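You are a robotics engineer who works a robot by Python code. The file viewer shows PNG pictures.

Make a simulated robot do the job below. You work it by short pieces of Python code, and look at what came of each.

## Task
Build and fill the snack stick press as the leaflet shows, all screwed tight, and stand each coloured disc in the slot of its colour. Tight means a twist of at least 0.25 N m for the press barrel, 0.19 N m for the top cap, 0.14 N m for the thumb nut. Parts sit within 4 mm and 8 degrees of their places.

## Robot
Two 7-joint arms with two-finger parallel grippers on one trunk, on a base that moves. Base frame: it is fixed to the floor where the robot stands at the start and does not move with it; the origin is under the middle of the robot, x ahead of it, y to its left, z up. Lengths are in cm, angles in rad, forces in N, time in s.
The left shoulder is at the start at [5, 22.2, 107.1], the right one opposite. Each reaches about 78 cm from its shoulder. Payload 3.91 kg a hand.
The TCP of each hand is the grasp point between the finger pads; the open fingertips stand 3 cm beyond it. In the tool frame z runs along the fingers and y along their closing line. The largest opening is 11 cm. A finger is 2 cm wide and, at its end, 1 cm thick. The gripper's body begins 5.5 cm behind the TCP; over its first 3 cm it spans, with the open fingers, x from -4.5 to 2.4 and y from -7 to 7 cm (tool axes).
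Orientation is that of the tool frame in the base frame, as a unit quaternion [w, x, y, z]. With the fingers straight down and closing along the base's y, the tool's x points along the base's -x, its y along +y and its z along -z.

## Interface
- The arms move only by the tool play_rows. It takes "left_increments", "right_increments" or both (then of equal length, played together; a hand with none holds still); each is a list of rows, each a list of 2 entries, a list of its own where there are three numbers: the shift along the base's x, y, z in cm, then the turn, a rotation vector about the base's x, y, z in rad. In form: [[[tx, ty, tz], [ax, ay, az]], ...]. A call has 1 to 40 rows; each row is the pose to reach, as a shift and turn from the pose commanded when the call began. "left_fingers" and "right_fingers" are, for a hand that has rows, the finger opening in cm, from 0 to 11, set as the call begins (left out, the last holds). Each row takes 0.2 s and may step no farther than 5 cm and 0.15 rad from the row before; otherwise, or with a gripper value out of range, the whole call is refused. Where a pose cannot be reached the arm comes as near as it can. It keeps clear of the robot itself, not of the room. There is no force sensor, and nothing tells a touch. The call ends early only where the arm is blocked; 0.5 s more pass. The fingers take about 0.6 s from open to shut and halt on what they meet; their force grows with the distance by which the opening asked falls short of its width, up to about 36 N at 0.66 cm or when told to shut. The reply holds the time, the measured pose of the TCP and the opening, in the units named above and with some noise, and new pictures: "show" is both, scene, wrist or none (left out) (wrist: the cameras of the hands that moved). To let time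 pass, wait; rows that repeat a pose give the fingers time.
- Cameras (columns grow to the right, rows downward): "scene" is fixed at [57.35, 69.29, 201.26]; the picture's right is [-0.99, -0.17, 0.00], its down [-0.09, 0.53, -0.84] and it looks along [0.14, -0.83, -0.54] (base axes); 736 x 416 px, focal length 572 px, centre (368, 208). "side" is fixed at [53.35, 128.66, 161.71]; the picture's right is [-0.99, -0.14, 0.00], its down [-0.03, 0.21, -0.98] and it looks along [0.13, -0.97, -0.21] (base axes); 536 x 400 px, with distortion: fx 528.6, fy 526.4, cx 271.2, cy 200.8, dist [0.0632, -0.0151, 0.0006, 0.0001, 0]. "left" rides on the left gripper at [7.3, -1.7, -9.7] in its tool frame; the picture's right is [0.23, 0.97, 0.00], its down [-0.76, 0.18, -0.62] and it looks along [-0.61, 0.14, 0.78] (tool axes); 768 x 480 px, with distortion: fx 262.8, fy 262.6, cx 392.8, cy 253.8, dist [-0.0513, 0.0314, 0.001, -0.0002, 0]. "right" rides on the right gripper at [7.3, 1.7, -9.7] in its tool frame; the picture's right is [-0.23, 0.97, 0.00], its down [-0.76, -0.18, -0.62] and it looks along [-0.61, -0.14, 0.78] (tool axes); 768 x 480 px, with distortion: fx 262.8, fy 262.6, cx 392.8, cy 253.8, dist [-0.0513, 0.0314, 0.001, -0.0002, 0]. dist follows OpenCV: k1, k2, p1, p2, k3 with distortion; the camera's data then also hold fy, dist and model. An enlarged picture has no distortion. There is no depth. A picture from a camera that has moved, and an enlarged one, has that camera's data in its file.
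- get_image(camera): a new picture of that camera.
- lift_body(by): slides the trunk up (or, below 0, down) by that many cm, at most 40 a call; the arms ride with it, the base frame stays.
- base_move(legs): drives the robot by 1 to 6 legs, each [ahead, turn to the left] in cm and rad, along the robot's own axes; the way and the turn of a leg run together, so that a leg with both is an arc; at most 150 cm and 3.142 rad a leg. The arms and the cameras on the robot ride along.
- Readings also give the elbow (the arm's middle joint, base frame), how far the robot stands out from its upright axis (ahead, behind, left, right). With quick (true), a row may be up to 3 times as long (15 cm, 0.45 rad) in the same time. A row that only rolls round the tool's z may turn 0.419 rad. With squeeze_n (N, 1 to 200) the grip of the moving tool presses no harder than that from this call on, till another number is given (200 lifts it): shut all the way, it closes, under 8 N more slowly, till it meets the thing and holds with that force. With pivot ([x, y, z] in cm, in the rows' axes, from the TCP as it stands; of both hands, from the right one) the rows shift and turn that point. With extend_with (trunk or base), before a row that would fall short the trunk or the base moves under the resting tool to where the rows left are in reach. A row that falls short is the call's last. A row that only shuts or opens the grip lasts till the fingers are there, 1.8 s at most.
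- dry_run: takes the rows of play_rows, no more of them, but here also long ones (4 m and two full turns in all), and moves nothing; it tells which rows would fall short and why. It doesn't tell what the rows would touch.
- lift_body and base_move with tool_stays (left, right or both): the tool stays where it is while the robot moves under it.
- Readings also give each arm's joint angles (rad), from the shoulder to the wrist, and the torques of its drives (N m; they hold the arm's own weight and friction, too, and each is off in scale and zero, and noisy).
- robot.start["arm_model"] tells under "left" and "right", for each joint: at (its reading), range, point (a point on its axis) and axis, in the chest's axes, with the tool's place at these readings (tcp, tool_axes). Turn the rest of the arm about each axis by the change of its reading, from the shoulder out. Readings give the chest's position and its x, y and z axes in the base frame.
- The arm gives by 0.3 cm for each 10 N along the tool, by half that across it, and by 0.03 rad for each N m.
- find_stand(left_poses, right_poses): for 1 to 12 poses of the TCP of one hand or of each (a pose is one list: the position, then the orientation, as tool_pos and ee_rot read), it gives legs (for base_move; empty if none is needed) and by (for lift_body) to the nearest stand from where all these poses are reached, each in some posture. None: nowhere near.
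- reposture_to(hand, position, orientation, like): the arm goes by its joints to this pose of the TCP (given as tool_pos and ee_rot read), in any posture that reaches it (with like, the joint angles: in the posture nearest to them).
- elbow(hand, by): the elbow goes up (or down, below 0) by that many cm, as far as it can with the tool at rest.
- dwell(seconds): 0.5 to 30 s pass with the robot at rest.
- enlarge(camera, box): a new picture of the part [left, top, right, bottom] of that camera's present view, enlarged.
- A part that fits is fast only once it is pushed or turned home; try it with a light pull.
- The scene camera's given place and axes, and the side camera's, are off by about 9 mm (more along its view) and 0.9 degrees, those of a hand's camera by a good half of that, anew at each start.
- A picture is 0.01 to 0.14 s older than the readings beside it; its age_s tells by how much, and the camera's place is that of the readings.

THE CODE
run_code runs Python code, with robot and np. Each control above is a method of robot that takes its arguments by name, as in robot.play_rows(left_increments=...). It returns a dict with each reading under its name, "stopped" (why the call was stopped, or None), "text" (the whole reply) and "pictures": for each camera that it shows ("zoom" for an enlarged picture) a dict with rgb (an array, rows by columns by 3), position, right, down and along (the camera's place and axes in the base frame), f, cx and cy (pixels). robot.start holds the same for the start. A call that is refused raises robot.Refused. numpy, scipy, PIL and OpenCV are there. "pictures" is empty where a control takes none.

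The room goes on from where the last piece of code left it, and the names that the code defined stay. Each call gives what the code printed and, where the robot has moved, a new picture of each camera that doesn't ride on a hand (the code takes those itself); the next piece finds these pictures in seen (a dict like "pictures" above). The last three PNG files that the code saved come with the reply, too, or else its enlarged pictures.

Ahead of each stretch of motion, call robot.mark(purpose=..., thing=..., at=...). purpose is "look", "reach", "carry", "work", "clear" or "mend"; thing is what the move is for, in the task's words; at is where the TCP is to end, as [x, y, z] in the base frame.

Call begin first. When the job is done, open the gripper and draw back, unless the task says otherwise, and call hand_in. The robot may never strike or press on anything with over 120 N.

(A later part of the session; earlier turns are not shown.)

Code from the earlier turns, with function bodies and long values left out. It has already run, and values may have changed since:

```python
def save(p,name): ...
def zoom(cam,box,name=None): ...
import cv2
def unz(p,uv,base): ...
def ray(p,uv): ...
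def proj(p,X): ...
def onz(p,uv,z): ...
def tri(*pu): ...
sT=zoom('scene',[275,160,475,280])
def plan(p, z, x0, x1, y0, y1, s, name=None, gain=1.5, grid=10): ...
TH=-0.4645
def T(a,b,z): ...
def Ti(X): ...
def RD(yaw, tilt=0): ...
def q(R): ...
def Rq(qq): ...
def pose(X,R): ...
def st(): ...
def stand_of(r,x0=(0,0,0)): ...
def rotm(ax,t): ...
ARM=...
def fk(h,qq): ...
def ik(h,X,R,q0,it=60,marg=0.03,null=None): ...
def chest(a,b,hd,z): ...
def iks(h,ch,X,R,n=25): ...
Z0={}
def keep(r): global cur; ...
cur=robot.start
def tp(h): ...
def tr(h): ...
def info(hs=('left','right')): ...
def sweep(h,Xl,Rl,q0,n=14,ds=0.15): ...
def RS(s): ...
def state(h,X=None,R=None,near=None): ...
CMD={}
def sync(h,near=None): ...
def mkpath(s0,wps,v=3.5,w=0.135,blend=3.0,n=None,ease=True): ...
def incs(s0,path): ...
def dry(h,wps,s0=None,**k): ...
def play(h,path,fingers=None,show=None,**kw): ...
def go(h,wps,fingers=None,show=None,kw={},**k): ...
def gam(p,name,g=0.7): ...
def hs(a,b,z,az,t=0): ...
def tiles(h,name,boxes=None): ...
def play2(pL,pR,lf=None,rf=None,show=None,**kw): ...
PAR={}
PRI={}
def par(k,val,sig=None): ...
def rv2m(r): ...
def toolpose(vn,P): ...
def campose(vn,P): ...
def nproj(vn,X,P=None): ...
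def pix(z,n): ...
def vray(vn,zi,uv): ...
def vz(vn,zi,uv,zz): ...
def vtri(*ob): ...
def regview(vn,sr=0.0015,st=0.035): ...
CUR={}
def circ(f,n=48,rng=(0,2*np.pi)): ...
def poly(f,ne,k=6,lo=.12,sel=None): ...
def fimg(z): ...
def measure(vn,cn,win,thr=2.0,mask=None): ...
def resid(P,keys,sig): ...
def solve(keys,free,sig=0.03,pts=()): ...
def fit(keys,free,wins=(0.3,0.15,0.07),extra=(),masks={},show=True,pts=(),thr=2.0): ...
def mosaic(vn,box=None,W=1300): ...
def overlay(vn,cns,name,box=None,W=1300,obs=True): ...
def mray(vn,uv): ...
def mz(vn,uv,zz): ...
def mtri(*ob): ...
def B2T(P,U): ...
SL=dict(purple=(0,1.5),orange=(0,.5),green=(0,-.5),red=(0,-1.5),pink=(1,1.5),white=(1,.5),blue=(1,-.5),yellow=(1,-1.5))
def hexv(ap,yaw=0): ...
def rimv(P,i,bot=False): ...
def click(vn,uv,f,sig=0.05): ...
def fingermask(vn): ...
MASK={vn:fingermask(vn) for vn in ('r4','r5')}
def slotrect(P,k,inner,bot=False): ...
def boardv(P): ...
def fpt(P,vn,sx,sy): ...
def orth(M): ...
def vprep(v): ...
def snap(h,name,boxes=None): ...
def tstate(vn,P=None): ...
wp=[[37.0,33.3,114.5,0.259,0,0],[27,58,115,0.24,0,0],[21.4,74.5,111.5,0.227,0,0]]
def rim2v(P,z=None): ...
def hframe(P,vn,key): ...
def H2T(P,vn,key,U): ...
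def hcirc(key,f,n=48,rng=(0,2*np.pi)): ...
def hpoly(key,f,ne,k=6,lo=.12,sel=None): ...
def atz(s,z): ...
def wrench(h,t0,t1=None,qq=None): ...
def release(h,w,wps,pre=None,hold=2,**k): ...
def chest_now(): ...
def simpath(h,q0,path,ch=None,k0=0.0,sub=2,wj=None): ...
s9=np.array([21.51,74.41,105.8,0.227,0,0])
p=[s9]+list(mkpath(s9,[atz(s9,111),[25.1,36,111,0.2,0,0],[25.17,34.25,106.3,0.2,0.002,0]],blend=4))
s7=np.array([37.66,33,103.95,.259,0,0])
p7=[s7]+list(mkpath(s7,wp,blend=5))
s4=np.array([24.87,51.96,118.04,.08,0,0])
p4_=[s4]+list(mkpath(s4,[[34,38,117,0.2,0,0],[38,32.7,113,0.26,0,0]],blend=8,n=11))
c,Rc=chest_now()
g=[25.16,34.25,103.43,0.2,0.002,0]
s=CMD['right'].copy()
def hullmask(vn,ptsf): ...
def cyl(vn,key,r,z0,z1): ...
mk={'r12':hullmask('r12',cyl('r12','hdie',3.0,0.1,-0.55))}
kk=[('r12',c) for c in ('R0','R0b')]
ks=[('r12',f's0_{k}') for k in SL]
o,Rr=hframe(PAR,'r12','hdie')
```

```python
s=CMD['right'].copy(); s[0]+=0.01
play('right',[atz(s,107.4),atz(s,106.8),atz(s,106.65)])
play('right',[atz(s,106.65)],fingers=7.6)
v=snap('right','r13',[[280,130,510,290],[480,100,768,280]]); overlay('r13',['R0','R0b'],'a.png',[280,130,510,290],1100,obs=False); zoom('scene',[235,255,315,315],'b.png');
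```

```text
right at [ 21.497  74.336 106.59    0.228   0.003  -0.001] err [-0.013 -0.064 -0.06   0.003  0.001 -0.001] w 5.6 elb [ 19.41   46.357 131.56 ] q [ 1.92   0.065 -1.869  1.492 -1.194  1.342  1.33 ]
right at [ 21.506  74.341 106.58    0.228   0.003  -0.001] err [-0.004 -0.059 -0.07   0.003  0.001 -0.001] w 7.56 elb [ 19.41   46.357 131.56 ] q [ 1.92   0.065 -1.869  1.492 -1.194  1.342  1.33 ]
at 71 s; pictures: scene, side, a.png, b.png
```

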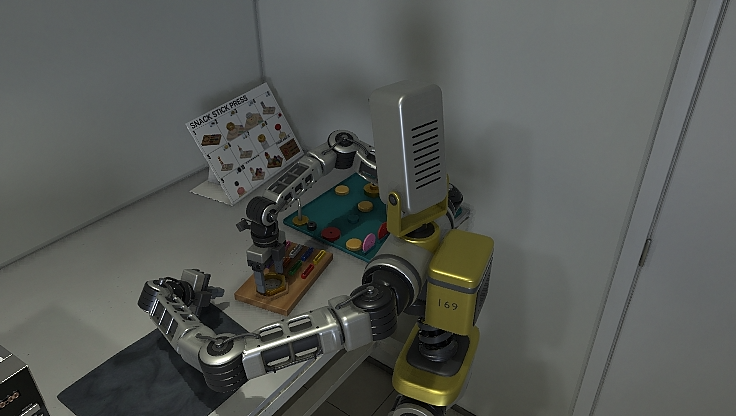

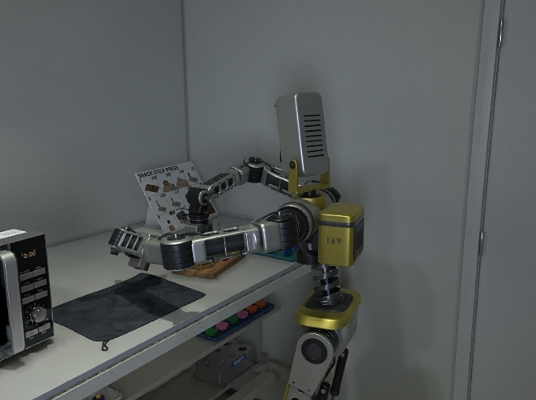

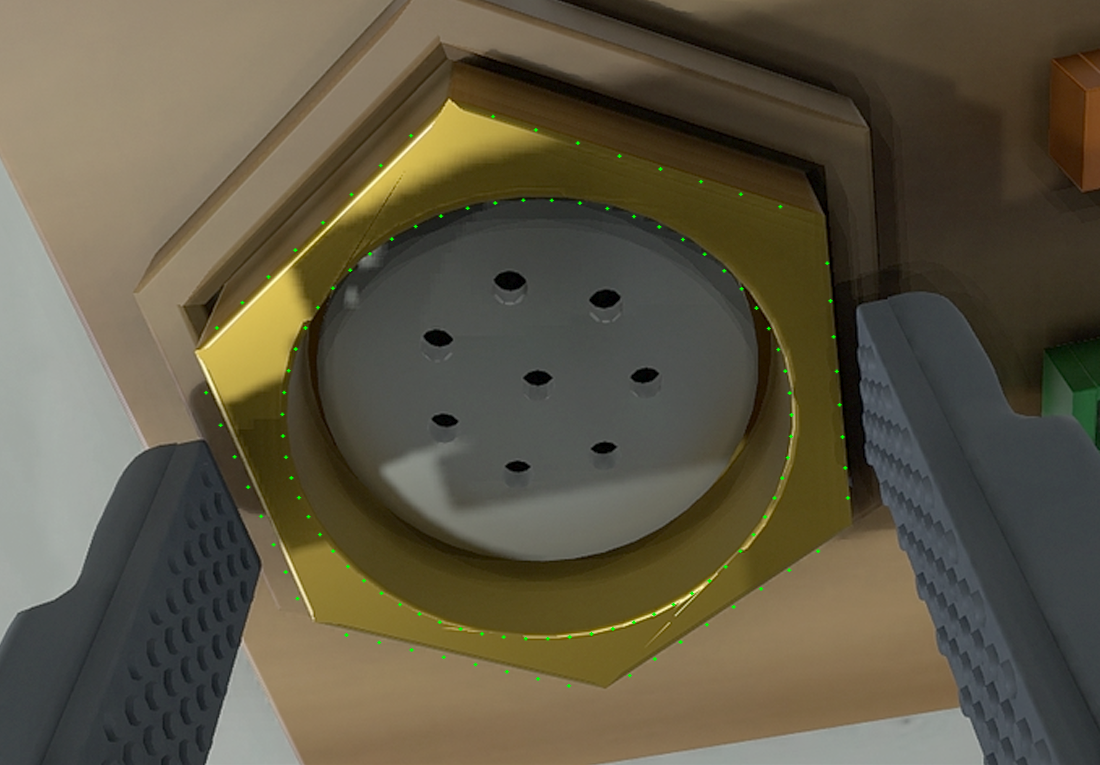

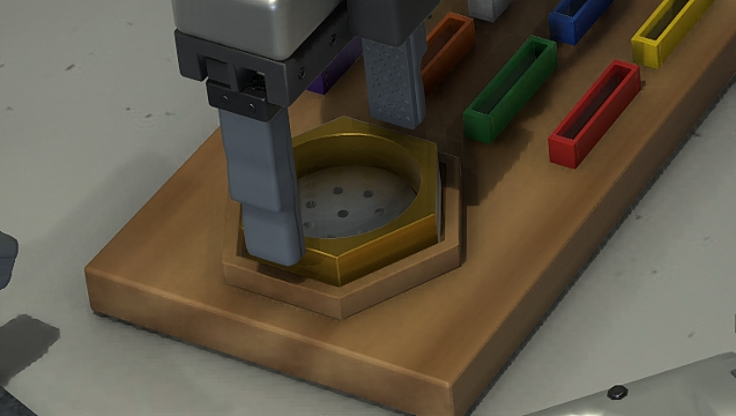

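```python
par('D0',[21.46,74.32,102.15]); CUR['D0']=circ(lambda P:np.r_[P['D0'],P['die'][3]],40,(1.2,5.6))
fit([('r13','R0'),('r13','R0b')],['v_r13'],wins=(0.2,0.07),masks=MASK); fit([('r13','D0')],['D0'],wins=(0.25,0.1,0.05),masks=MASK)
OFF=np.array([-0.95,3.4,1.85])
DISC0={k:Ti(onz(Z0['t3'],u,100.5))+OFF for k,u in dict(pink=(216,252),red=(303,182),white=(385,116),green=(463,52),blue=(332,303),purple=(419,228),yellow=(500,160),orange=(575,95)).items()}; print(DISC0)
P4=Ti(onz(sT,(571,163),98.85))+OFF; P1=Ti(onz(sT,(296,287),98.85))+OFF; BAR=Ti(onz(sT,(440,94),107.0))+OFF; print(P4,P1,BAR,PAR['p2'],PAR['p3'])
def swivel(h,qq,dz,ch):
    c,Rc=ch; p,Rm,P,A=fk(h,qq); res=sweep(h,p,Rm,qq,n=25,ds=0.06); z0=P[3][2]
    return min(res,key=lambda x:abs(x[1][2]-z0-dz))[0]
def margin(h,Q): m=ARM[h]['rng']; return np.minimum(Q[:,:7]-m[:,0],m[:,1]-Q[:,:7]).min(0)
def trip(s0,X,az,zc,zg,end,sim):
    a=np.array([X[0],X[1],zg,az,0,0]); p1=mkpath(s0,[atz(s0,max(zc,s0[2]+2)),atz(a,zc),a],blend=5); p2=mkpath(a,[atz(a,zc),atz(end,max(zc,end[2]+2)),end],blend=5); return [s0]+list(p1),[a]+list(p2)
for hd_ in (-5,-9,-13):
  for dz in (6,10):
    ch=chest(-18.1,60.3,hd_,121.9); s=np.array([21.4,74.4,114.5,0.2,0,0])
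    q0=ik('right',ch[1].T@(T(*s[:3])-ch[0]),ch[1].T@RS(s).as_matrix(),cur['right_joint angles'])[0]; q0=swivel('right',q0,dz,ch); print('hd',hd_,'dz',dz,q0)
    for nm,X,zc,zg in [('barrel',BAR,119,109),('p1',P1,116,103),('p2',PAR['p2'],116,103),('p4',P4,116,103),('p3',PAR['p3'],113,103),('plun',PAR['plun'],119,106),('cap',PAR['cap'],119,103)]:
        a,b=trip(s,X,0.0,zc,zg,s,None); Q1=simpath('right',q0,a,ch,k0=0.01,sub=1); Q2=simpath('right',Q1[-1,:7],b,ch,k0=0.01,sub=1); Q=np.vstack([Q1,Q2]); q0=Q[-1,:7]
        print('  ',nm,'min elbow b',Q[:,8].min().round(1),'err',Q[:,10].max().round(3),'q2max',Q[:,1].max().round(2),'marg',margin('right',Q)[:6].round(2),'elb z end',Q[-1,9].round(1))
```

```text
median resid 0.0088 n 99
  v_r13 [-0.      0.0004  0.     -0.0165  0.0197  0.0488] +- [0.002 0.002 0.002 0.018 0.015 0.029]
median resid 0.0042 n 39
  D0 [ 21.4239  74.3212 102.0908] +- [0.053 0.013 0.066]
{'pink': array([ 12.208,  44.133, 102.35 ]), 'red': array([ 12.239,  36.473, 102.35 ]), 'white': array([ 12.272,  28.813, 102.35 ]), 'green': array([ 12.373,  20.99 , 102.35 ]), 'blue': array([  5.072,  44.169, 102.35 ]), 'purple': array([  5.131,  36.313, 102.35 ]), 'yellow': array([  5.1  ,  28.677, 102.35 ]), 'orange': array([  5.173,  21.017, 102.35 ])}
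[  8.247  13.387 100.7  ] [ 17.151  45.208 100.7  ] [ 18.141  21.648 108.85 ] [ 26.734  26.088 100.75    2.15 ] [ 39.43   22.897 100.75    2.15 ]
hd -5 dz 6 [ 2.109 -0.37  -1.849  1.025 -0.893  1.465  0.997]
   barrel min elbow b 9.4 err 0.0 q2max 1.24 marg [0.6  0.03 0.43 0.62 1.5  0.25] elb z end 134.7
   p1 min elbow b 20.0 err 0.0 q2max 0.63 marg [0.71 0.04 0.46 0.43 1.53 0.49] elb z end 134.5
   p2 min elbow b 13.7 err 0.0 q2max 0.92 marg [0.8  0.04 0.46 0.85 1.51 0.4 ] elb z end 134.2
   p4 min elbow b 7.9 err 0.039 q2max 1.84 marg [0.03 0.04 0.05 0.34 1.15 0.03] elb z end 131.8
   p3 min elbow b 22.2 err 0.0 q2max 0.53 marg [1.   0.05 0.78 0.62 1.47 0.32] elb z end 131.7
   plun min elbow b 29.9 err 0.0 q2max 0.24 marg [0.97 0.05 0.8  0.77 1.5  0.25] elb z end 131.6
   cap min elbow b 13.1 err 0.0 q2max 0.95 marg [0.96 0.05 0.81 0.95 1.38 0.16] elb z end 131.3
hd -5 dz 10 [ 2.109 -0.37  -1.849  1.025 -0.893  1.465  0.997]
   barrel min elbow b 9.4 err 0.0 q2max 1.24 marg [0.6  0.03 0.43 0.62 1.5  0.25] elb z end 134.7
   p1 min elbow b 20.0 err 0.0 q2max 0.63 marg [0.71 0.04 0.46 0.43 1.53 0.49] elb z end 134.5
   p2 min elbow b 13.7 err 0.0 q2max 0.92 marg [0.8  0.04 0.46 0.85 1.51 0.4 ] elb z end 134.2
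   p4 min elbow b 7.9 err 0.039 q2max 1.84 marg [0.03 0.04 0.05 0.34 1.15 0.03] elb z end 131.8
   p3 min elbow b 22.2 err 0.0 q2max 0.53 marg [1.   0.05 0.78 0.62 1.47 0.32] elb z end 131.7
   plun min elbow b 29.9 err 0.0 q2max 0.24 marg [0.97 0.05 0.8  0.77 1.5  0.25] elb z end 131.6
   cap min elbow b 13.1 err 0.0 q2max 0.95 marg [0.96 0.05 0.81 0.95 1.38 0.16] elb z end 131.3
hd -9 dz 6 [ 2.003 -0.371 -1.688  0.997 -1.086  1.53   1.056]
   barrel min elbow b 9.3 err 0.105 q2max 1.16 marg [0.86 0.03 0.83 0.68 1.43 0.16] elb z end 129.8
   p1 min elbow b 20.0 err 0.098 q2max 0.56 marg [0.81 0.03 0.57 0.5  1.51 0.33] elb z end 129.9
   p2 min elbow b 14.2 err 0.1 q2max 0.81 marg [0.88 0.03 0.57 0.93 1.5  0.33] elb z end 129.7
   p4 min elbow b 7.8 err 0.101 q2max 1.6 marg [0.7  0.03 0.52 0.4  1.28 0.1 ] elb z end 129.5
   p3 min elbow b 24.2 err 0.102 q2max 0.38 marg [0.92 0.03 0.65 0.35 1.51 0.32] elb z end 129.6
   plun min elbow b 31.7 err 0.107 q2max 0.11 marg [0.87 0.03 0.83 0.59 1.39 0.2 ] elb z end 129.8
   cap min elbow b 14.1 err 0.107 q2max 0.82 marg [0.84 0.03 0.79 0.91 1.42 0.19] elb z end 129.9
hd -9 dz 10 [ 2.003 -0.371 -1.688  0.997 -1.086  1.53   1.056]
   barrel min elbow b 9.3 err 0.105 q2max 1.16 marg [0.86 0.03 0.83 0.68 1.43 0.16] elb z end 129.8
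   p1 min elbow b 20.0 err 0.098 q2max 0.56 marg [0.81 0.03 0.57 0.5  1.51 0.33] elb z end 129.9
   p2 min elbow b 14.2 err 0.1 q2max 0.81 marg [0.88 0.03 0.57 0.93 1.5  0.33] elb z end 129.7
   p4 min elbow b 7.8 err 0.101 q2max 1.6 marg [0.7  0.03 0.52 0.4  1.28 0.1 ] elb z end 129.5
   p3 min elbow b 24.2 err 0.102 q2max 0.38 marg [0.92 0.03 0.65 0.35 1.51 0.32] elb z end 129.6
   plun min elbow b 31.7 err 0.107 q2max 0.11 marg [0.87 0.03 0.83 0.59 1.39 0.2 ] elb z end 129.8
   cap min elbow b 14.1 err 0.107 q2max 0.82 marg [0.84 0.03 0.79 0.91 1.42 0.19] elb z end 129.9
hd -13 dz 6 [ 2.015 -0.371 -1.678  0.999 -1.089  1.488  1.073]
   barrel min elbow b 9.7 err 0.226 q2max 1.05 marg [0.88 0.03 0.85 0.74 1.37 0.08] elb z end 130.0
   p1 min elbow b 19.5 err 0.216 q2max 0.5 marg [0.89 0.03 0.77 0.56 1.41 0.33] elb z end 134.4
   p2 min elbow b 14.4 err 0.215 q2max 0.73 marg [0.89 0.03 0.79 0.95 1.41 0.29] elb z end 130.5
   p4 min elbow b 7.8 err 0.216 q2max 1.47 marg [0.85 0.03 0.65 0.46 1.31 0.15] elb z end 134.3
   p3 min elbow b 26.0 err 0.208 q2max 0.25 marg [0.88 0.03 0.61 0.1  1.58 0.29] elb z end 134.6
   plun min elbow b 34.4 err 0.208 q2max -0.05 marg [0.81 0.03 0.79 0.28 1.41 0.19] elb z end 134.7
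   cap min elbow b 16.0 err 0.185 q2max 0.64 marg [0.8  0.03 0.52 0.86 1.61 0.31] elb z end 130.7
hd -13 dz 10 [ 2.015 -0.371 -1.678  0.999 -1.089  1.488  1.073]
   barrel min elbow b 9.7 err 0.226 q2max 1.05 marg [0.88 0.03 0.85 0.74 1.37 0.08] elb z end 130.0
   p1 min elbow b 19.5 err 0.216 q2max 0.5 marg [0.89 0.03 0.77 0.56 1.41 0.33] elb z end 134.4
   p2 min elbow b 14.4 err 0.215 q2max 0.73 marg [0.89 0.03 0.79 0.95 1.41 0.29] elb z end 130.5
   p4 min elbow b 7.8 err 0.216 q2max 1.47 marg [0.85 0.03 0.65 0.46 1.31 0.15] elb z end 134.3
   p3 min elbow b 26.0 err 0.208 q2max 0.25 marg [0.88 0.03 0.61 0.1  1.58 0.29] elb z end 134.6
   plun min elbow b 34.4 err 0.208 q2max -0.05 marg [0.81 0.03 0.79 0.28 1.41 0.19] elb z end 134.7
   cap min elbow b 16.0 err 0.185 q2max 0.64 marg [0.8  0.03 0.52 0.86 1.61 0.31] elb z end 130.7
at 71 s; pictures: none, as the robot has not moved
```

```python
def geo(a,b,hd_,W):
    h=np.radians(hd_); s=np.array([a+5*np.cos(h)+22.2*np.sin(h),b+5*np.sin(h)-22.2*np.cos(h),122]); d=np.array(W)-s; L=np.linalg.norm(d)
    if L>58.5: return L,0,0
    al=np.arccos(np.clip((L*L+29.83**2-28.86**2)/(2*L*29.83),-1,1)); u=d/L; rt=np.cross(u,[0,0,1]); rt/=np.linalg.norm(rt); up=np.cross(rt,u); sw=np.radians(15)
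    e=np.cos(al)*u+np.sin(al)*(np.cos(sw)*rt+np.sin(sw)*up); return L,np.degrees(np.arctan2(e[1],e[0]))-hd_,s[1]+29.83*e[1]
TG=dict(barrel=(17.8,21.6,128),barrelup=(17.8,21.6,136),p1=(17,45.2,122),p2=(26.7,26.1,122),plun=(38.3,44.6,126),cap=(30.4,16.2,122),sock=(21.4,74.3,128),top=(21.4,74.3,141),p3=(39.4,22.9,122),p4=(8.2,13.4,122),blue=(5,44.2,125),pur=(5,36.3,125),org=(5.2,21,125),spur=(29,66.5,127),syel=(19.5,57.3,127))
res=[]
for a in np.arange(-30,-13.9,1):
  for b in np.arange(58,78,1):
    for hd_ in range(-25,21,3):
      g={k:geo(a,b,hd_,W) for k,W in TG.items()}
      def sc(ks): return min(min((56.8-g[k][0])/1.0,(g[k][0]-20)/1.0,(g[k][1]+88)/3,(20-g[k][1])/3,(g[k][2]-11.5)/1.0 if g[k][0]<58.5 else 9) for k in ks)
      res.append((sc(['barrel','barrelup','p1','p2','plun','cap','sock','top']),sc(['p3']),sc(['p4']),sc(['blue','pur','org','spur','syel']),a,b,hd_))
res=np.array(res)
for nm,key in [('main',res[:,0]),('main+p3',res[:,:2].min(1)),('main+p4',res[:,[0,2]].min(1)),('main+discs',res[:,[0,3]].min(1)),('main+p4+discs',res[:,[0,2,3]].min(1)),('all',res[:,:4].min(1))]:
    print(nm); print(res[np.argsort(-key)[:4]].round(1))
```

```text
main
[[  3.5  -0.9  -1.7  -4.3 -14.   70.  -10. ]
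 [  3.3  -1.3  -2.3  -4.7 -16.   69.   -7. ]
 [  3.1  -1.7  -2.8  -5.1 -18.   68.   -4. ]
 [  3.1  -1.3  -2.9  -5.  -18.   67.   -4. ]]
main+p3
[[  1.9   1.7  -3.8  -6.  -14.   66.   -7. ]
 [  1.5   2.2  -4.9  -7.  -15.   65.   -4. ]
 [  1.5   2.5  -4.9  -6.8 -15.   64.   -4. ]
 [  1.4   1.8  -4.9  -7.1 -15.   66.   -4. ]]
main+p4
[[  1.   -3.5   1.9  -0.7 -14.   71.  -16. ]
 [  0.9  -3.4   1.2  -1.  -16.   69.  -13. ]
 [  0.9  -3.1   1.8  -0.6 -14.   70.  -16. ]
 [  0.9  -3.8   1.3  -1.1 -16.   70.  -13. ]]
main+discs
[[  0.6  -4.    2.4   0.  -15.   70.  -16. ]
 [  0.1  -4.4   2.5   0.  -15.   71.  -16. ]
 [ -0.1  -4.6   3.6   1.1 -14.   71.  -19. ]
 [ -0.1  -3.6   2.3   0.1 -15.   69.  -16. ]]
main+p4+discs
[[  0.6  -4.    2.4   0.  -15.   70.  -16. ]
 [  0.1  -4.4   2.5   0.  -15.   71.  -16. ]
 [ -0.1  -4.6   3.6   1.1 -14.   71.  -19. ]
 [ -0.1  -3.6   2.3   0.1 -15.   69.  -16. ]]
all
[[ -1.   -1.4   0.4  -1.4 -15.   66.  -13. ]
 [ -0.3  -1.8   0.5  -1.6 -15.   67.  -13. ]
 [ -1.8  -1.1   0.4  -1.3 -15.   65.  -13. ]
 [ -1.   -1.8  -0.   -1.7 -17.   65.  -10. ]]
at 71 s; pictures: none, as the robot has not moved
```

```python
robot.mark(purpose='reach',thing='press barrel',at=[float(x) for x in T(17.8,21.6,109)])
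sL=CMD['left'].copy(); sR=CMD['right'].copy()
pR=mkpath(sR,[atz(sR,112),[22,66,117,0.2,0,0]],blend=4); pL=mkpath(sL,[sL+[-3,4,8,0,0,0]],n=len(pR))
play2(pL,pR,rf=8.5)
x,y,hd=cur['robot x, y, heading']; a0,b0,_=Ti([x,y,0]); h0=hd-TH; h1=np.radians(-13.5)
P1_=np.array([a0,b0])-17*np.array([np.cos(h1),np.sin(h1)]); d=np.array([-16,69])-P1_; h2=np.arctan2(d[1],d[0])
legs=[[0,float(h1-h0)],[-17,0],[0,float(h2-h1)],[float(np.linalg.norm(d)),0],[0,float(h1-h2)]]; print(legs)
keep(robot.base_move(legs=legs)); info(); sync('left'); sync('right'); print(CMD)
```

```text
left at [ 24.456  92.048 114.44    0.121   0.106  -0.972] err [-0.044  0.048 -0.06   0.001  0.006 -0.002] w 0.02 elb [ -5.953 110.345 122.13 ] q [ 1.583  0.984 -1.482  1.372 -0.641  1.403  0.248]
right at [ 22.     65.875 116.9     0.204  -0.003   0.001] err [ 0.    -0.125 -0.1    0.004 -0.003  0.001] w 8.5 elb [ 17.682  37.304 136.45 ] q [ 2.117  0.349 -1.777  1.669 -1.061  1.522  1.272]
[[0, -0.4581194490192345], [-17, 0], [0, 0.4839024832791413], [19.234465501085985, 0], [0, -0.4839024832791413]]
t 79.5 robot [-15.752  69.43 ] -13.3 chest z 122.16 out [59.8, 29.3, 51.8, 36.6]
left [ 35.996  78.593 114.49 ] w 0.02 q [ 1.599  0.983 -1.511  1.37  -0.632  1.4    0.241] elb [ 16.83 108.54 122.78] tq [11.93 -0.97  5.9   0.41  0.67 -0.14  0.05]
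right [ 22.205  56.225 116.91 ] w 8.5 q [ 2.114  0.346 -1.78   1.669 -1.063  1.518  1.283] elb [  5.938  32.37  136.36 ] tq [11.29  0.6   6.02 -2.21 -0.01 -0.02  0.  ]
{'left': array([ 35.996,  78.593, 114.49 ,  -0.334,  -0.335,  -0.912]), 'right': array([ 22.205,  56.225, 116.91 ,  -0.261,  -0.006,  -0.001])}
at 80 s; pictures: scene, side
```

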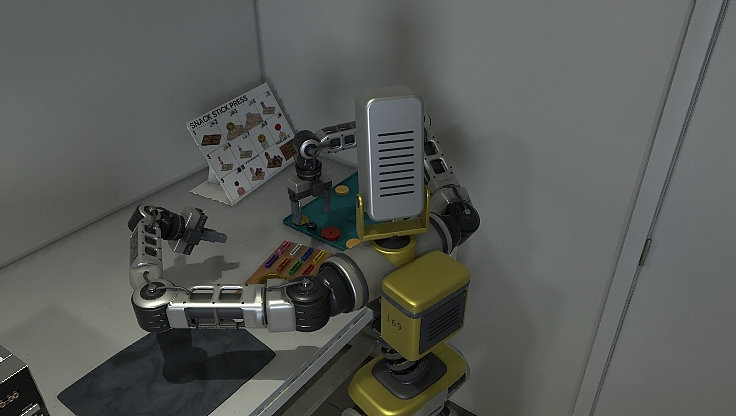

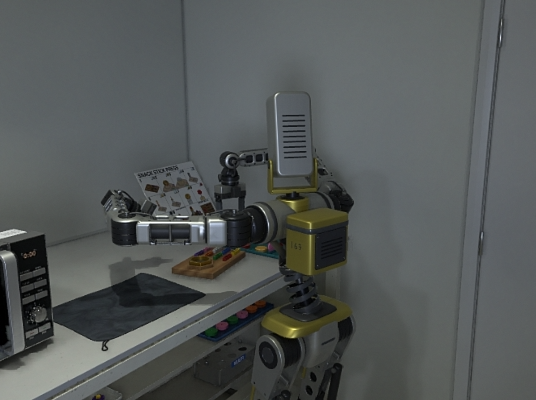

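```python
v=snap('right','r14'); v=snap('left','l7')
CUR['barrel']=circ(lambda P:P['barrel'],48)
ks=[f's0_{k}' for k in SL]
overlay('r14',ks+['R0','R0b','red','redh','thumbh','p2','barrel'],'a.png',[0,0,768,330],1700); overlay('l7',ks+['R0','R0b','board'],'b.png',[150,0,650,330],1300);
```

```text
at 80 s; pictures: a.png, b.png
```

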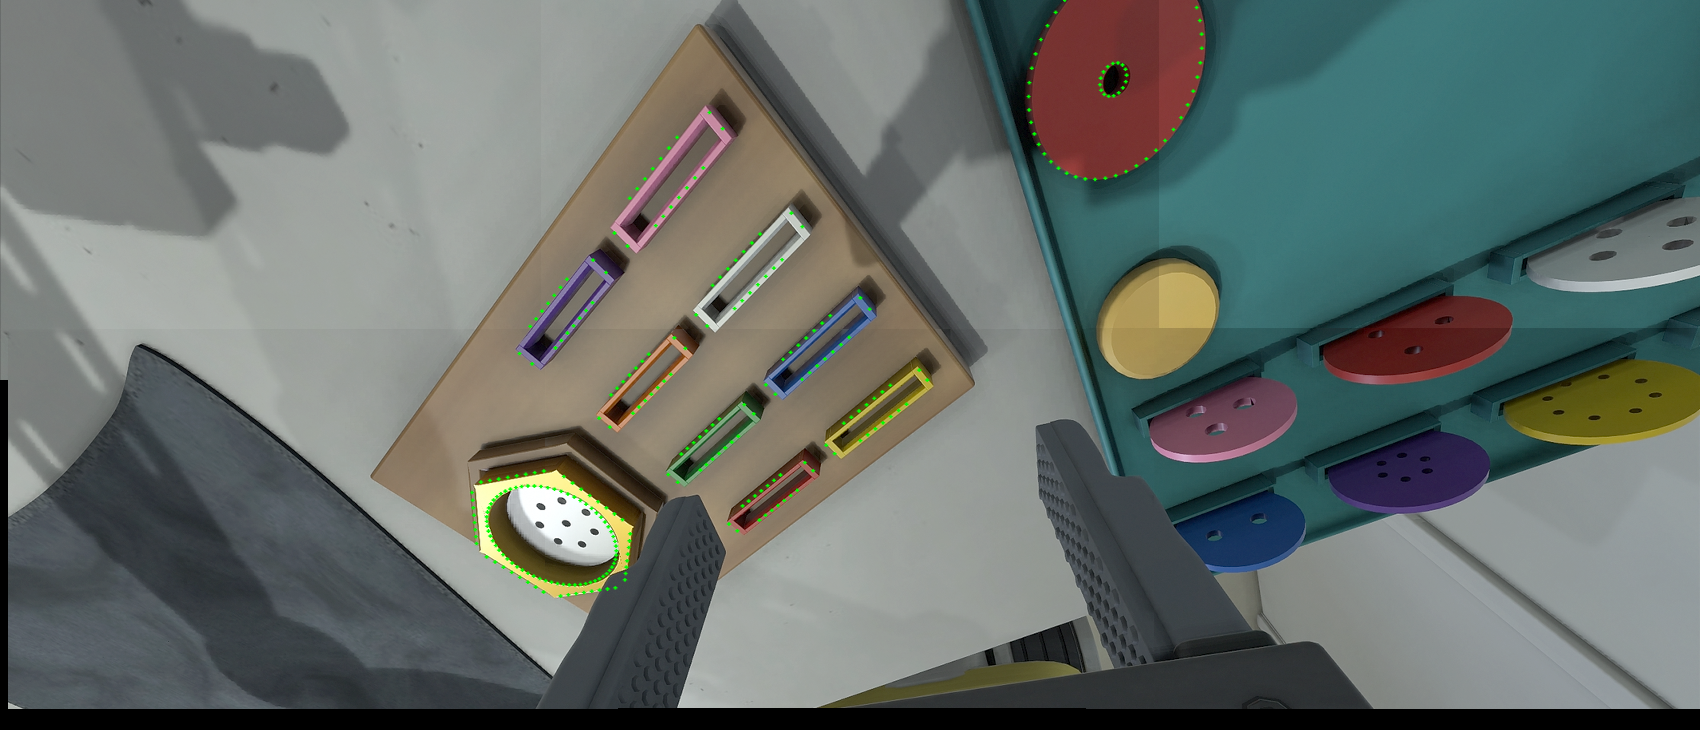

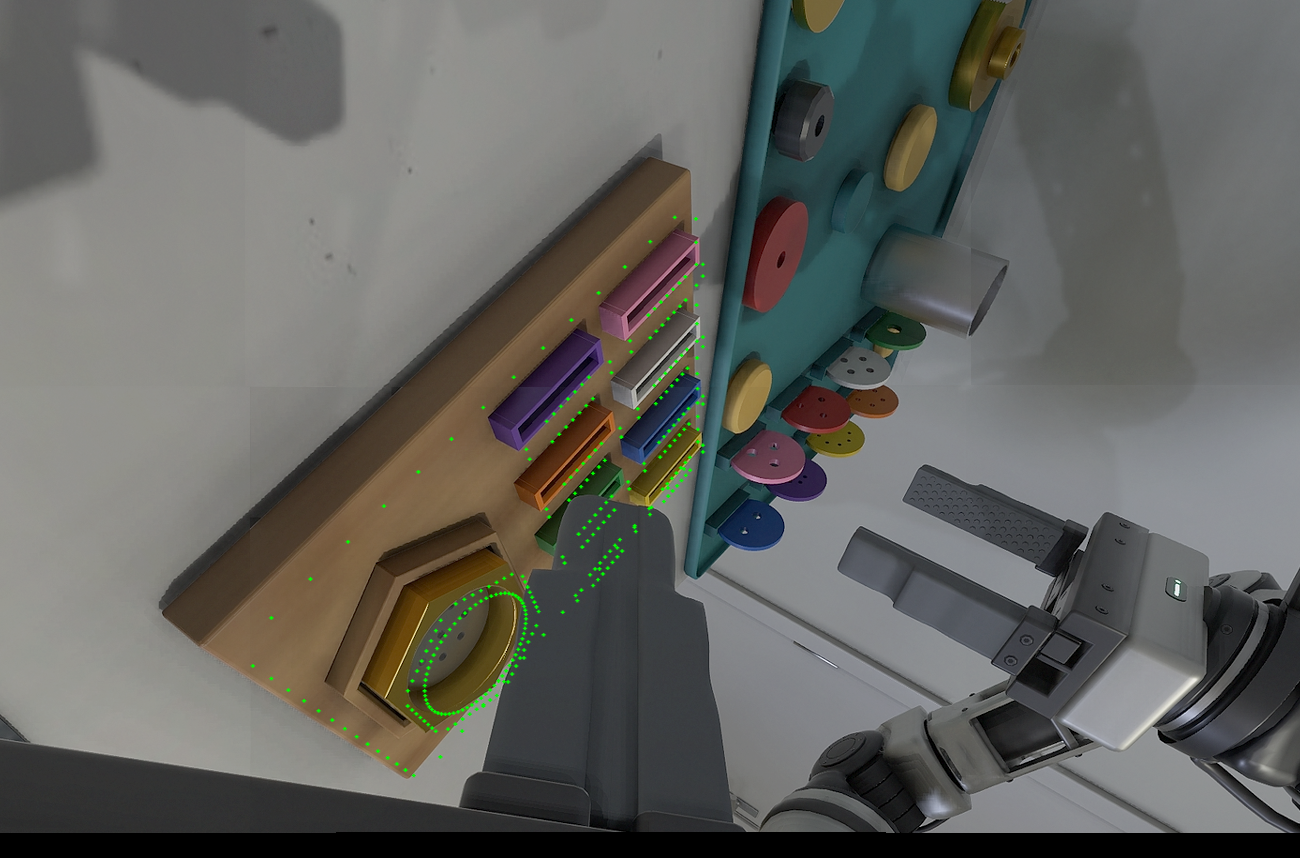

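```python
k14=[('r14',c) for c in ks+['R0b','red','redh']]
fit(k14,['v_r14'],wins=(0.15,0.07),masks=MASK)
LC=[click('l7',(202,645),lambda P:boardv(P)[0],.1),click('l7',(690,169),lambda P:boardv(P)[1],.1),click('l7',(408,779),lambda P:boardv(P)[3],.1),click('l7',(781,260),lambda P:P['red'][:3]),click('l7',(820,125),lambda P:P['thumb'][:3])]
overlay('l5',[],'b.png',[270,110,500,330],1200)
for i,u in {0:(669,110),1:(172,246),2:(60,778),4:(999,931),5:(1051,436)}.items(): LC.append(click('l5',u,lambda P,i=i:rimv(P,1)[i],0.05))
LC+=[click('l5',(134,328),lambda P:fpt(P,'l5',1,-1)),click('l5',(1070,532),lambda P:fpt(P,'l5',1,1))]
for vn in ('l5','l6'): PRI['v_'+vn]=(np.zeros(6),np.array([.002]*3+[.05]*3)); MASK[vn]=fingermask(vn)
sd,_=solve([],['m_left','v_l5','v_l7'],pts=LC); print(PAR['m_left'],sd['m_left'],np.round([np.linalg.norm(f(PAR)) for f in LC],1))
for vn in ('l5','l6','l7'): MASK[vn]=fingermask(vn)
kl=[('l7',c) for c in ks+['R0b','red','redh','thumbh']]+[('l5',c) for c in ks]
fit(kl,['m_left','v_l5','v_l7'],wins=(0.1,0.06),masks=MASK,pts=LC)
overlay('l7',ks+['R0','R0b','board','barrel','cap','red'],'b.png',[150,0,650,330],1300);
```

```text
median resid 0.0108 n 244
  v_r14 [ 0.0013 -0.001  -0.0012  0.0517  0.0629 -0.0567] +- [0.001 0.002 0.001 0.025 0.022 0.015]
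[-0.002 -0.005 -0.002  0.436  0.114  1.193] [0.003 0.003 0.002 0.064 0.053 0.054] [0.4 1.1 0.2 0.7 0.5 0.5 0.4 0.6 0.1 0.6 0.5 1. ]
median resid 0.0076 n 306
  m_left [-0.0034 -0.0069 -0.0011  0.4712  0.0872  1.1862] +- [0.002 0.002 0.002 0.04  0.039 0.041]
  v_l5 [ 0.0004  0.0006 -0.0007  0.0187 -0.0324  0.017 ] +- [0.002 0.002 0.002 0.03  0.029 0.038]
  v_l7 [ 0.0001  0.      0.0007  0.0197 -0.0179  0.0031] +- [0.002 0.002 0.002 0.038 0.034 0.034]
at 80 s; pictures: b.png
```

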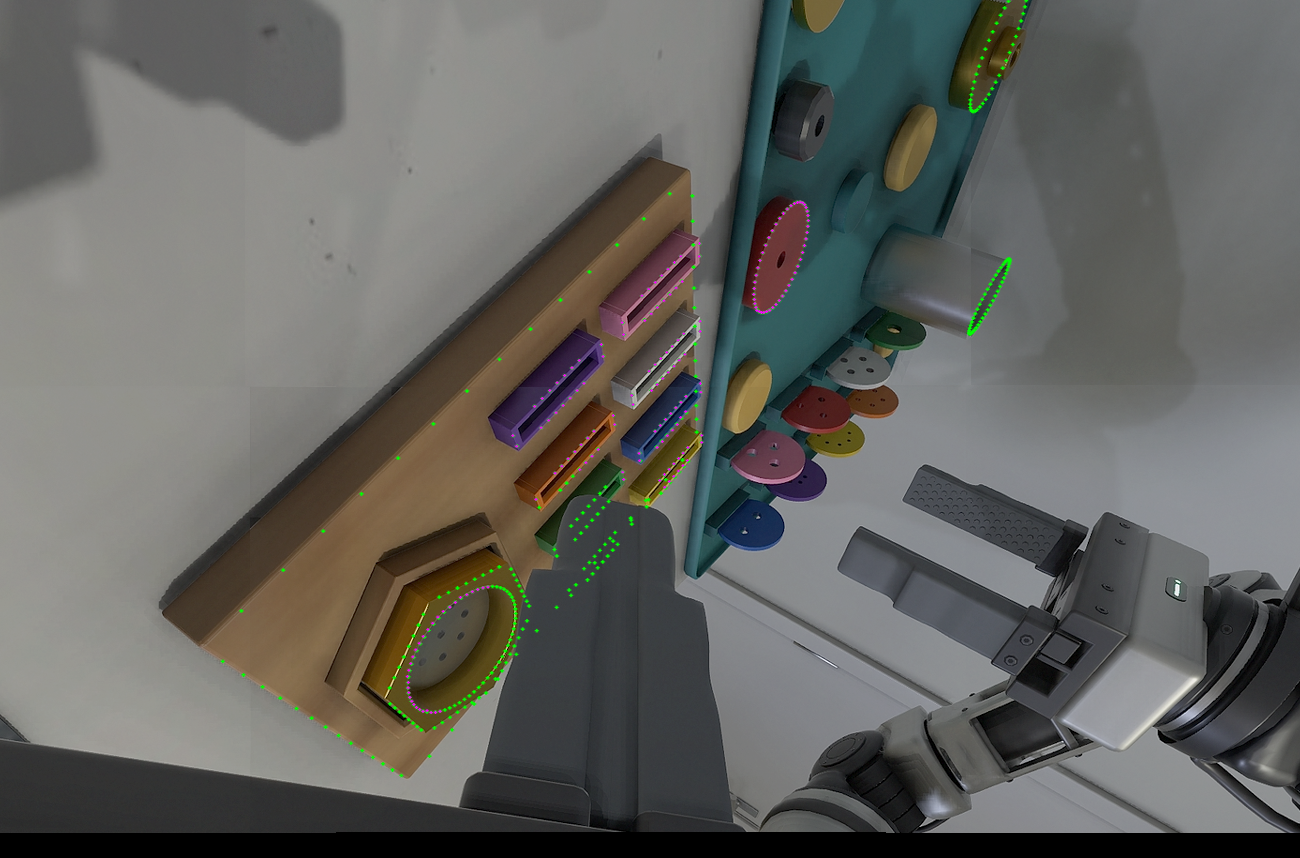

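```python
azL=np.radians(-100); tL=0.97
dirL=np.array([np.cos(azL)*np.sin(tL),np.sin(azL)*np.sin(tL),-np.cos(tL)])
cpt=B2T(PAR,[6.0,3.8,0])[0]; tipL=cpt+np.array([0.5*np.cos(azL),0.5*np.sin(azL),0.78])
HOLD=np.r_[tipL-3*dirL,azL+np.pi/2,tL*np.cos(azL),tL*np.sin(azL)]; print(HOLD)
pL=mkpath(CMD['left'],[HOLD+[1,1.5,4,0,0,0],HOLD+[0,0,1.0,0,0,0]],blend=3,n=16)
Q=simpath('left',cur['left_joint angles'],[CMD['left']]+list(pL)); print(Q[-1],margin('left',Q))
preB=np.array([17.5,21.7,113.5,1.7,0,0])
pR=mkpath(CMD['right'],[[19,27,117,1.4,0,0],preB],blend=6)
Q=simpath('right',cur['right_joint angles'],[CMD['right']]+list(pR)); print(len(pR),Q[-1],margin('right',Q),Q[:,8].min())
print(robot.dry_run(left_increments=incs(CMD['left'],pL))['text'],robot.dry_run(right_increments=incs(CMD['right'],pR))['text'])
p2_=mkpath(preB,[atz(preB,109)]); p3_=mkpath(atz(preB,109),[atz(preB,118),[21.4,70,118,4.0,0,0],[21.4,74.3,115,4.1,0,0]],blend=5)
Q=simpath('right',Q[-1,:7],list(p2_)+list(p3_)); print(len(p3_),Q[::4],margin('right',Q),Q[:,8].min(),Q[-1])
```

```text
[ 26.751  81.37  103.854  -0.175  -0.168  -0.955]
[  1.411   1.356  -1.611   1.913  -0.715   0.962   0.224   8.26  115.7   120.763   0.   ] [1.369 1.197 0.954 0.6   2.148 0.611 2.73 ]
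16 [  1.957   1.177  -1.733   1.621  -1.414   1.758  -1.484 -10.501  17.578 126.843   0.   ] [0.855 0.751 0.783 0.73  1.449 0.216 1.518] 17.578316282235324
every row is in reach every row is in reach
22 [[  1.918   1.192  -1.752   1.645  -1.433   1.703  -1.481 -10.751  17.429 126.184   0.   ]
 [  2.015   1.13   -1.697   1.609  -1.369   1.839  -1.515  -9.575  18.031 128.158   0.   ]
 [  2.004   0.965  -1.636   1.786  -1.264   1.801  -1.689  -5.319  19.843 129.842   0.   ]
 [  1.97    0.706  -1.57    1.832  -1.207   1.74   -1.908   0.951  24.053 131.452   0.   ]
 [  1.934   0.383  -1.506   1.735  -1.203   1.708  -2.205   7.178  31.335 132.351   0.   ]
 [  1.908   0.027  -1.461   1.492  -1.24    1.709  -2.614  11.129  41.148 132.239   0.   ]] [0.943 0.222 0.793 0.679 1.409 0.161 0.211] 17.317400830784315 [  1.865  -0.179  -1.486   1.335  -1.296   1.666  -2.791  12.124  47.167 130.711   0.   ]
at 80 s; pictures: scene, side
```

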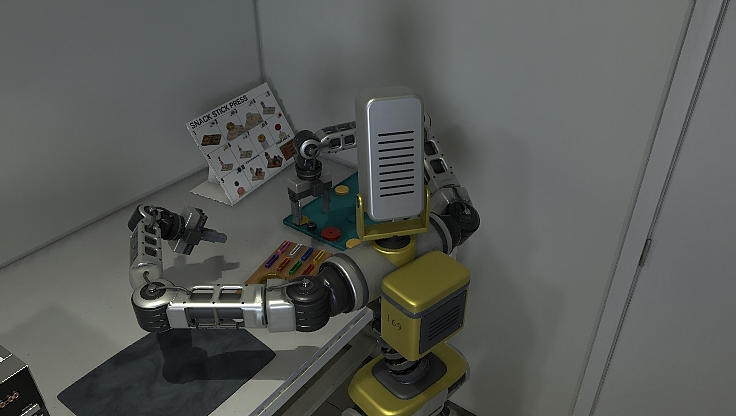

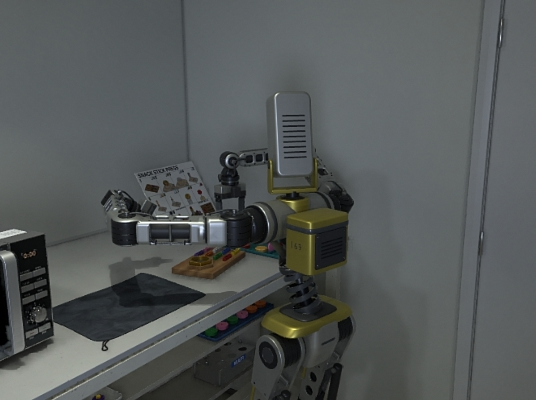

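```python
play2(pL,pR,rf=8.2); info([])
v=snap('right','r15'); v=snap('left','l8')
par('barrel',[17.4,21.7,108.8,2.85]); par('barin',[2.55]); CUR['barin']=circ(lambda P:np.r_[P['barrel'][:3],P['barin']],48)
par('p4',[P4[0]-0.5,P4[1],100.72,2.15]); CUR['p4']=circ(lambda P:P['p4'])
overlay('r15',['barrel','barin','cap','p2','p4'],'a.png',[50,20,768,330],1600); overlay('l8',ks+['R0','R0b','board'],'b.png',[200,60,700,330],1300);
```

```text
left at [ 26.777  81.501 104.93   -0.18   -0.172  -0.954] err [ 0.026  0.131  0.076 -0.005 -0.004  0.001] w 0.02 elb [  8.43  115.326 120.82 ] q [ 1.382  1.358 -1.581  1.909 -0.717  0.97   0.22 ]
right at [ 17.503  21.7   113.41    1.702  -0.005   0.003] err [ 0.003  0.    -0.09   0.002 -0.005  0.003] w 8.19 elb [-10.185  17.536 126.72 ] q [ 1.929  1.176 -1.7    1.621 -1.419  1.772 -1.482]
t 83.2 robot [-15.752  69.43 ] -13.3 chest z 122.2 out [49.8, 29.3, 57.0, 55.0]
at 83 s; pictures: scene, side, a.png, b.png
```

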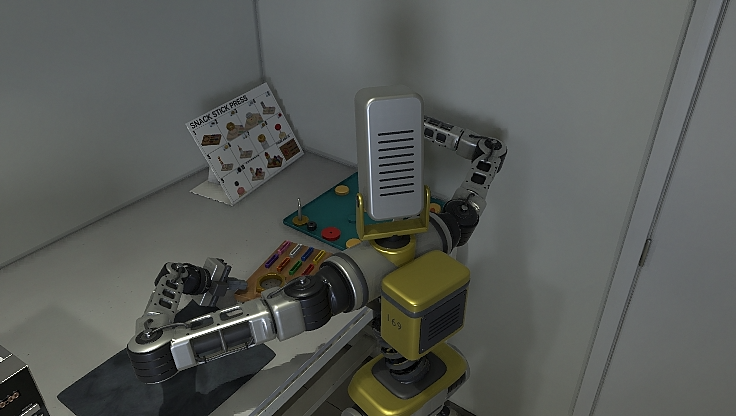

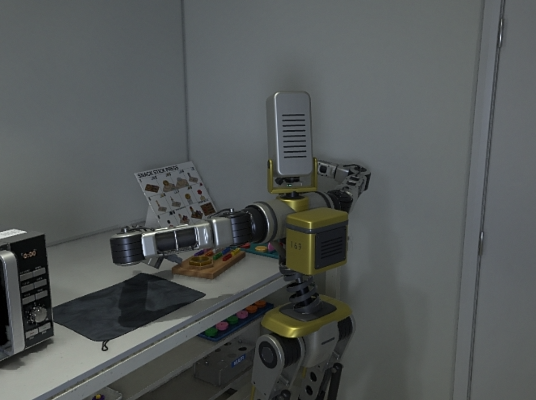

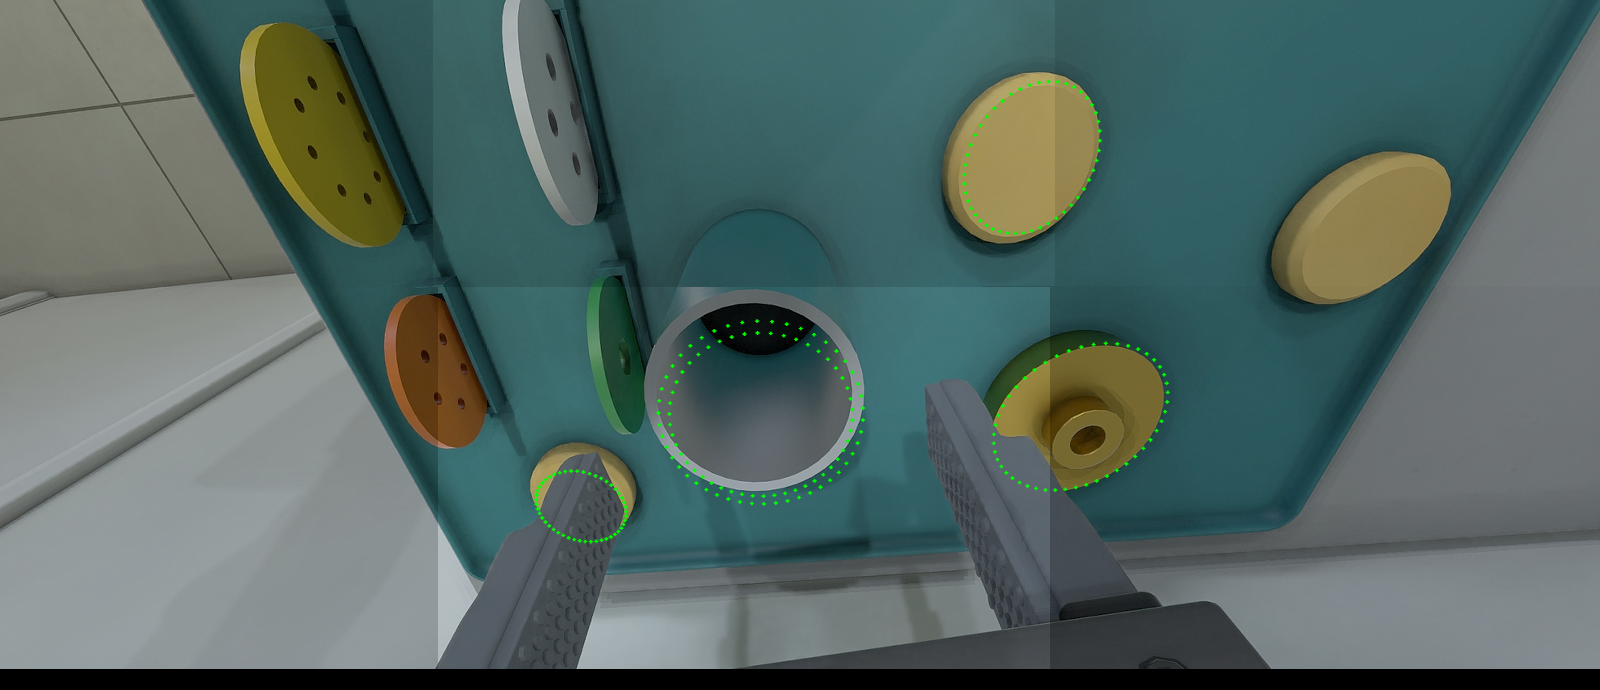

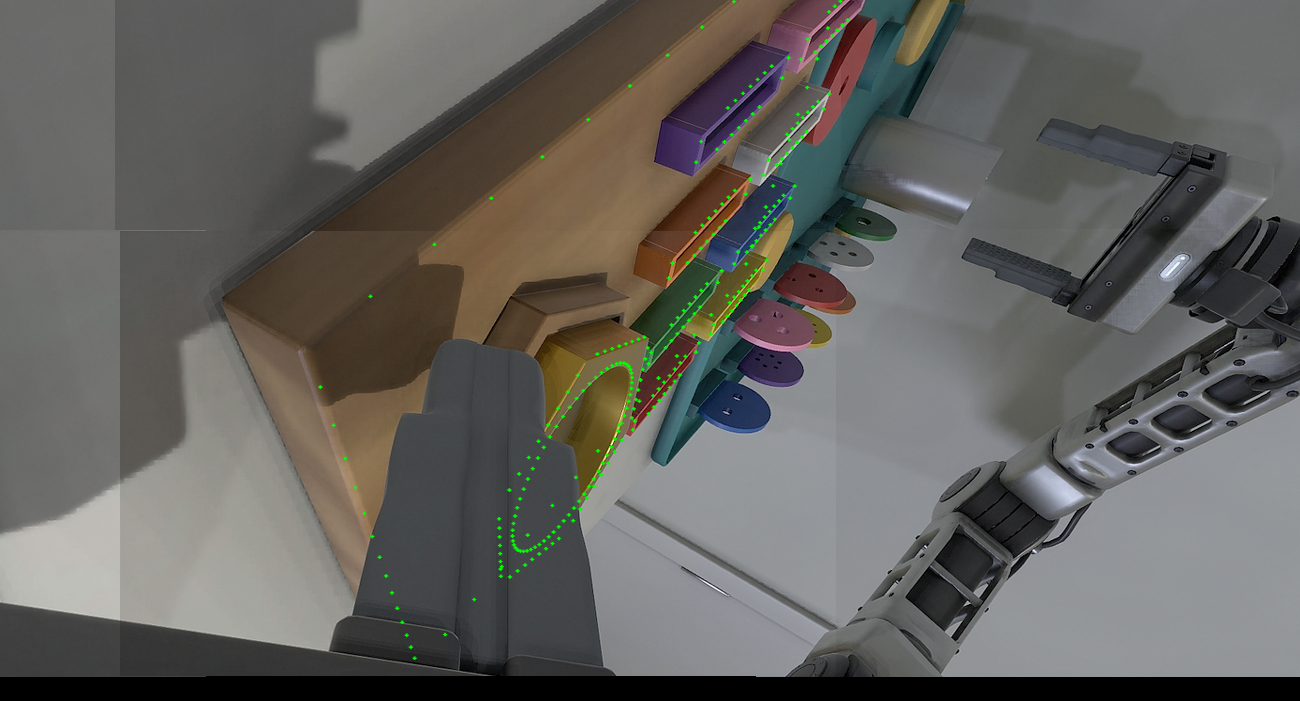

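```python
c=mz('r15',(754,393),108.8); par('barrel',[c[0],c[1],108.8,2.9]); par('barin',[2.6]); par('floor',[99.48],0.05)
CUR['barbot']=circ(lambda P:np.r_[P['barrel'][:2],P['floor'],P['barrel'][3]],16,(0.6,2.8))
fit([('r15','barrel'),('r15','barin')],['barrel','barin'],wins=(0.2,0.1),show=False,pts=[lambda P:np.array([(P['barrel'][2]-108.8)/0.01])])
par('boss',[102.65,1.35,0.65]); CUR['boss']=circ(lambda P:np.r_[P['cap'][:2],P['boss'][:2]],32); CUR['bossh']=circ(lambda P:np.r_[P['cap'][:2],P['boss'][0],P['boss'][2]],20)
par('puck',[100.72,2.1]); 
for k,u in (('p2',(1035,160)),('p3',(1376,229))): par(k,mz('r15',u,100.72)[:2])
par('p4',mz('r15',(582,492),100.72)[:2]); par('p1',mz('r14',(1158,325),100.72)[:2])
for k in ('p1','p2','p3','p4'): CUR[k]=circ(lambda P,k=k:np.r_[P[k],P['puck']],40)
overlay('r15',['barrel','barin','barbot','cap','boss','bossh','p2','p3','p4'],'a.png',[250,40,720,290],1600); overlay('r4',['barrel','barin','barbot','p1','p2'],'b.png',[400,30,790,290],1300); overlay('r10',['boss','bossh','p2','barbot','cap'],'c.png',[440,40,790,290],1200);
```

```text
at 83 s; pictures: a.png, b.png, c.png
```

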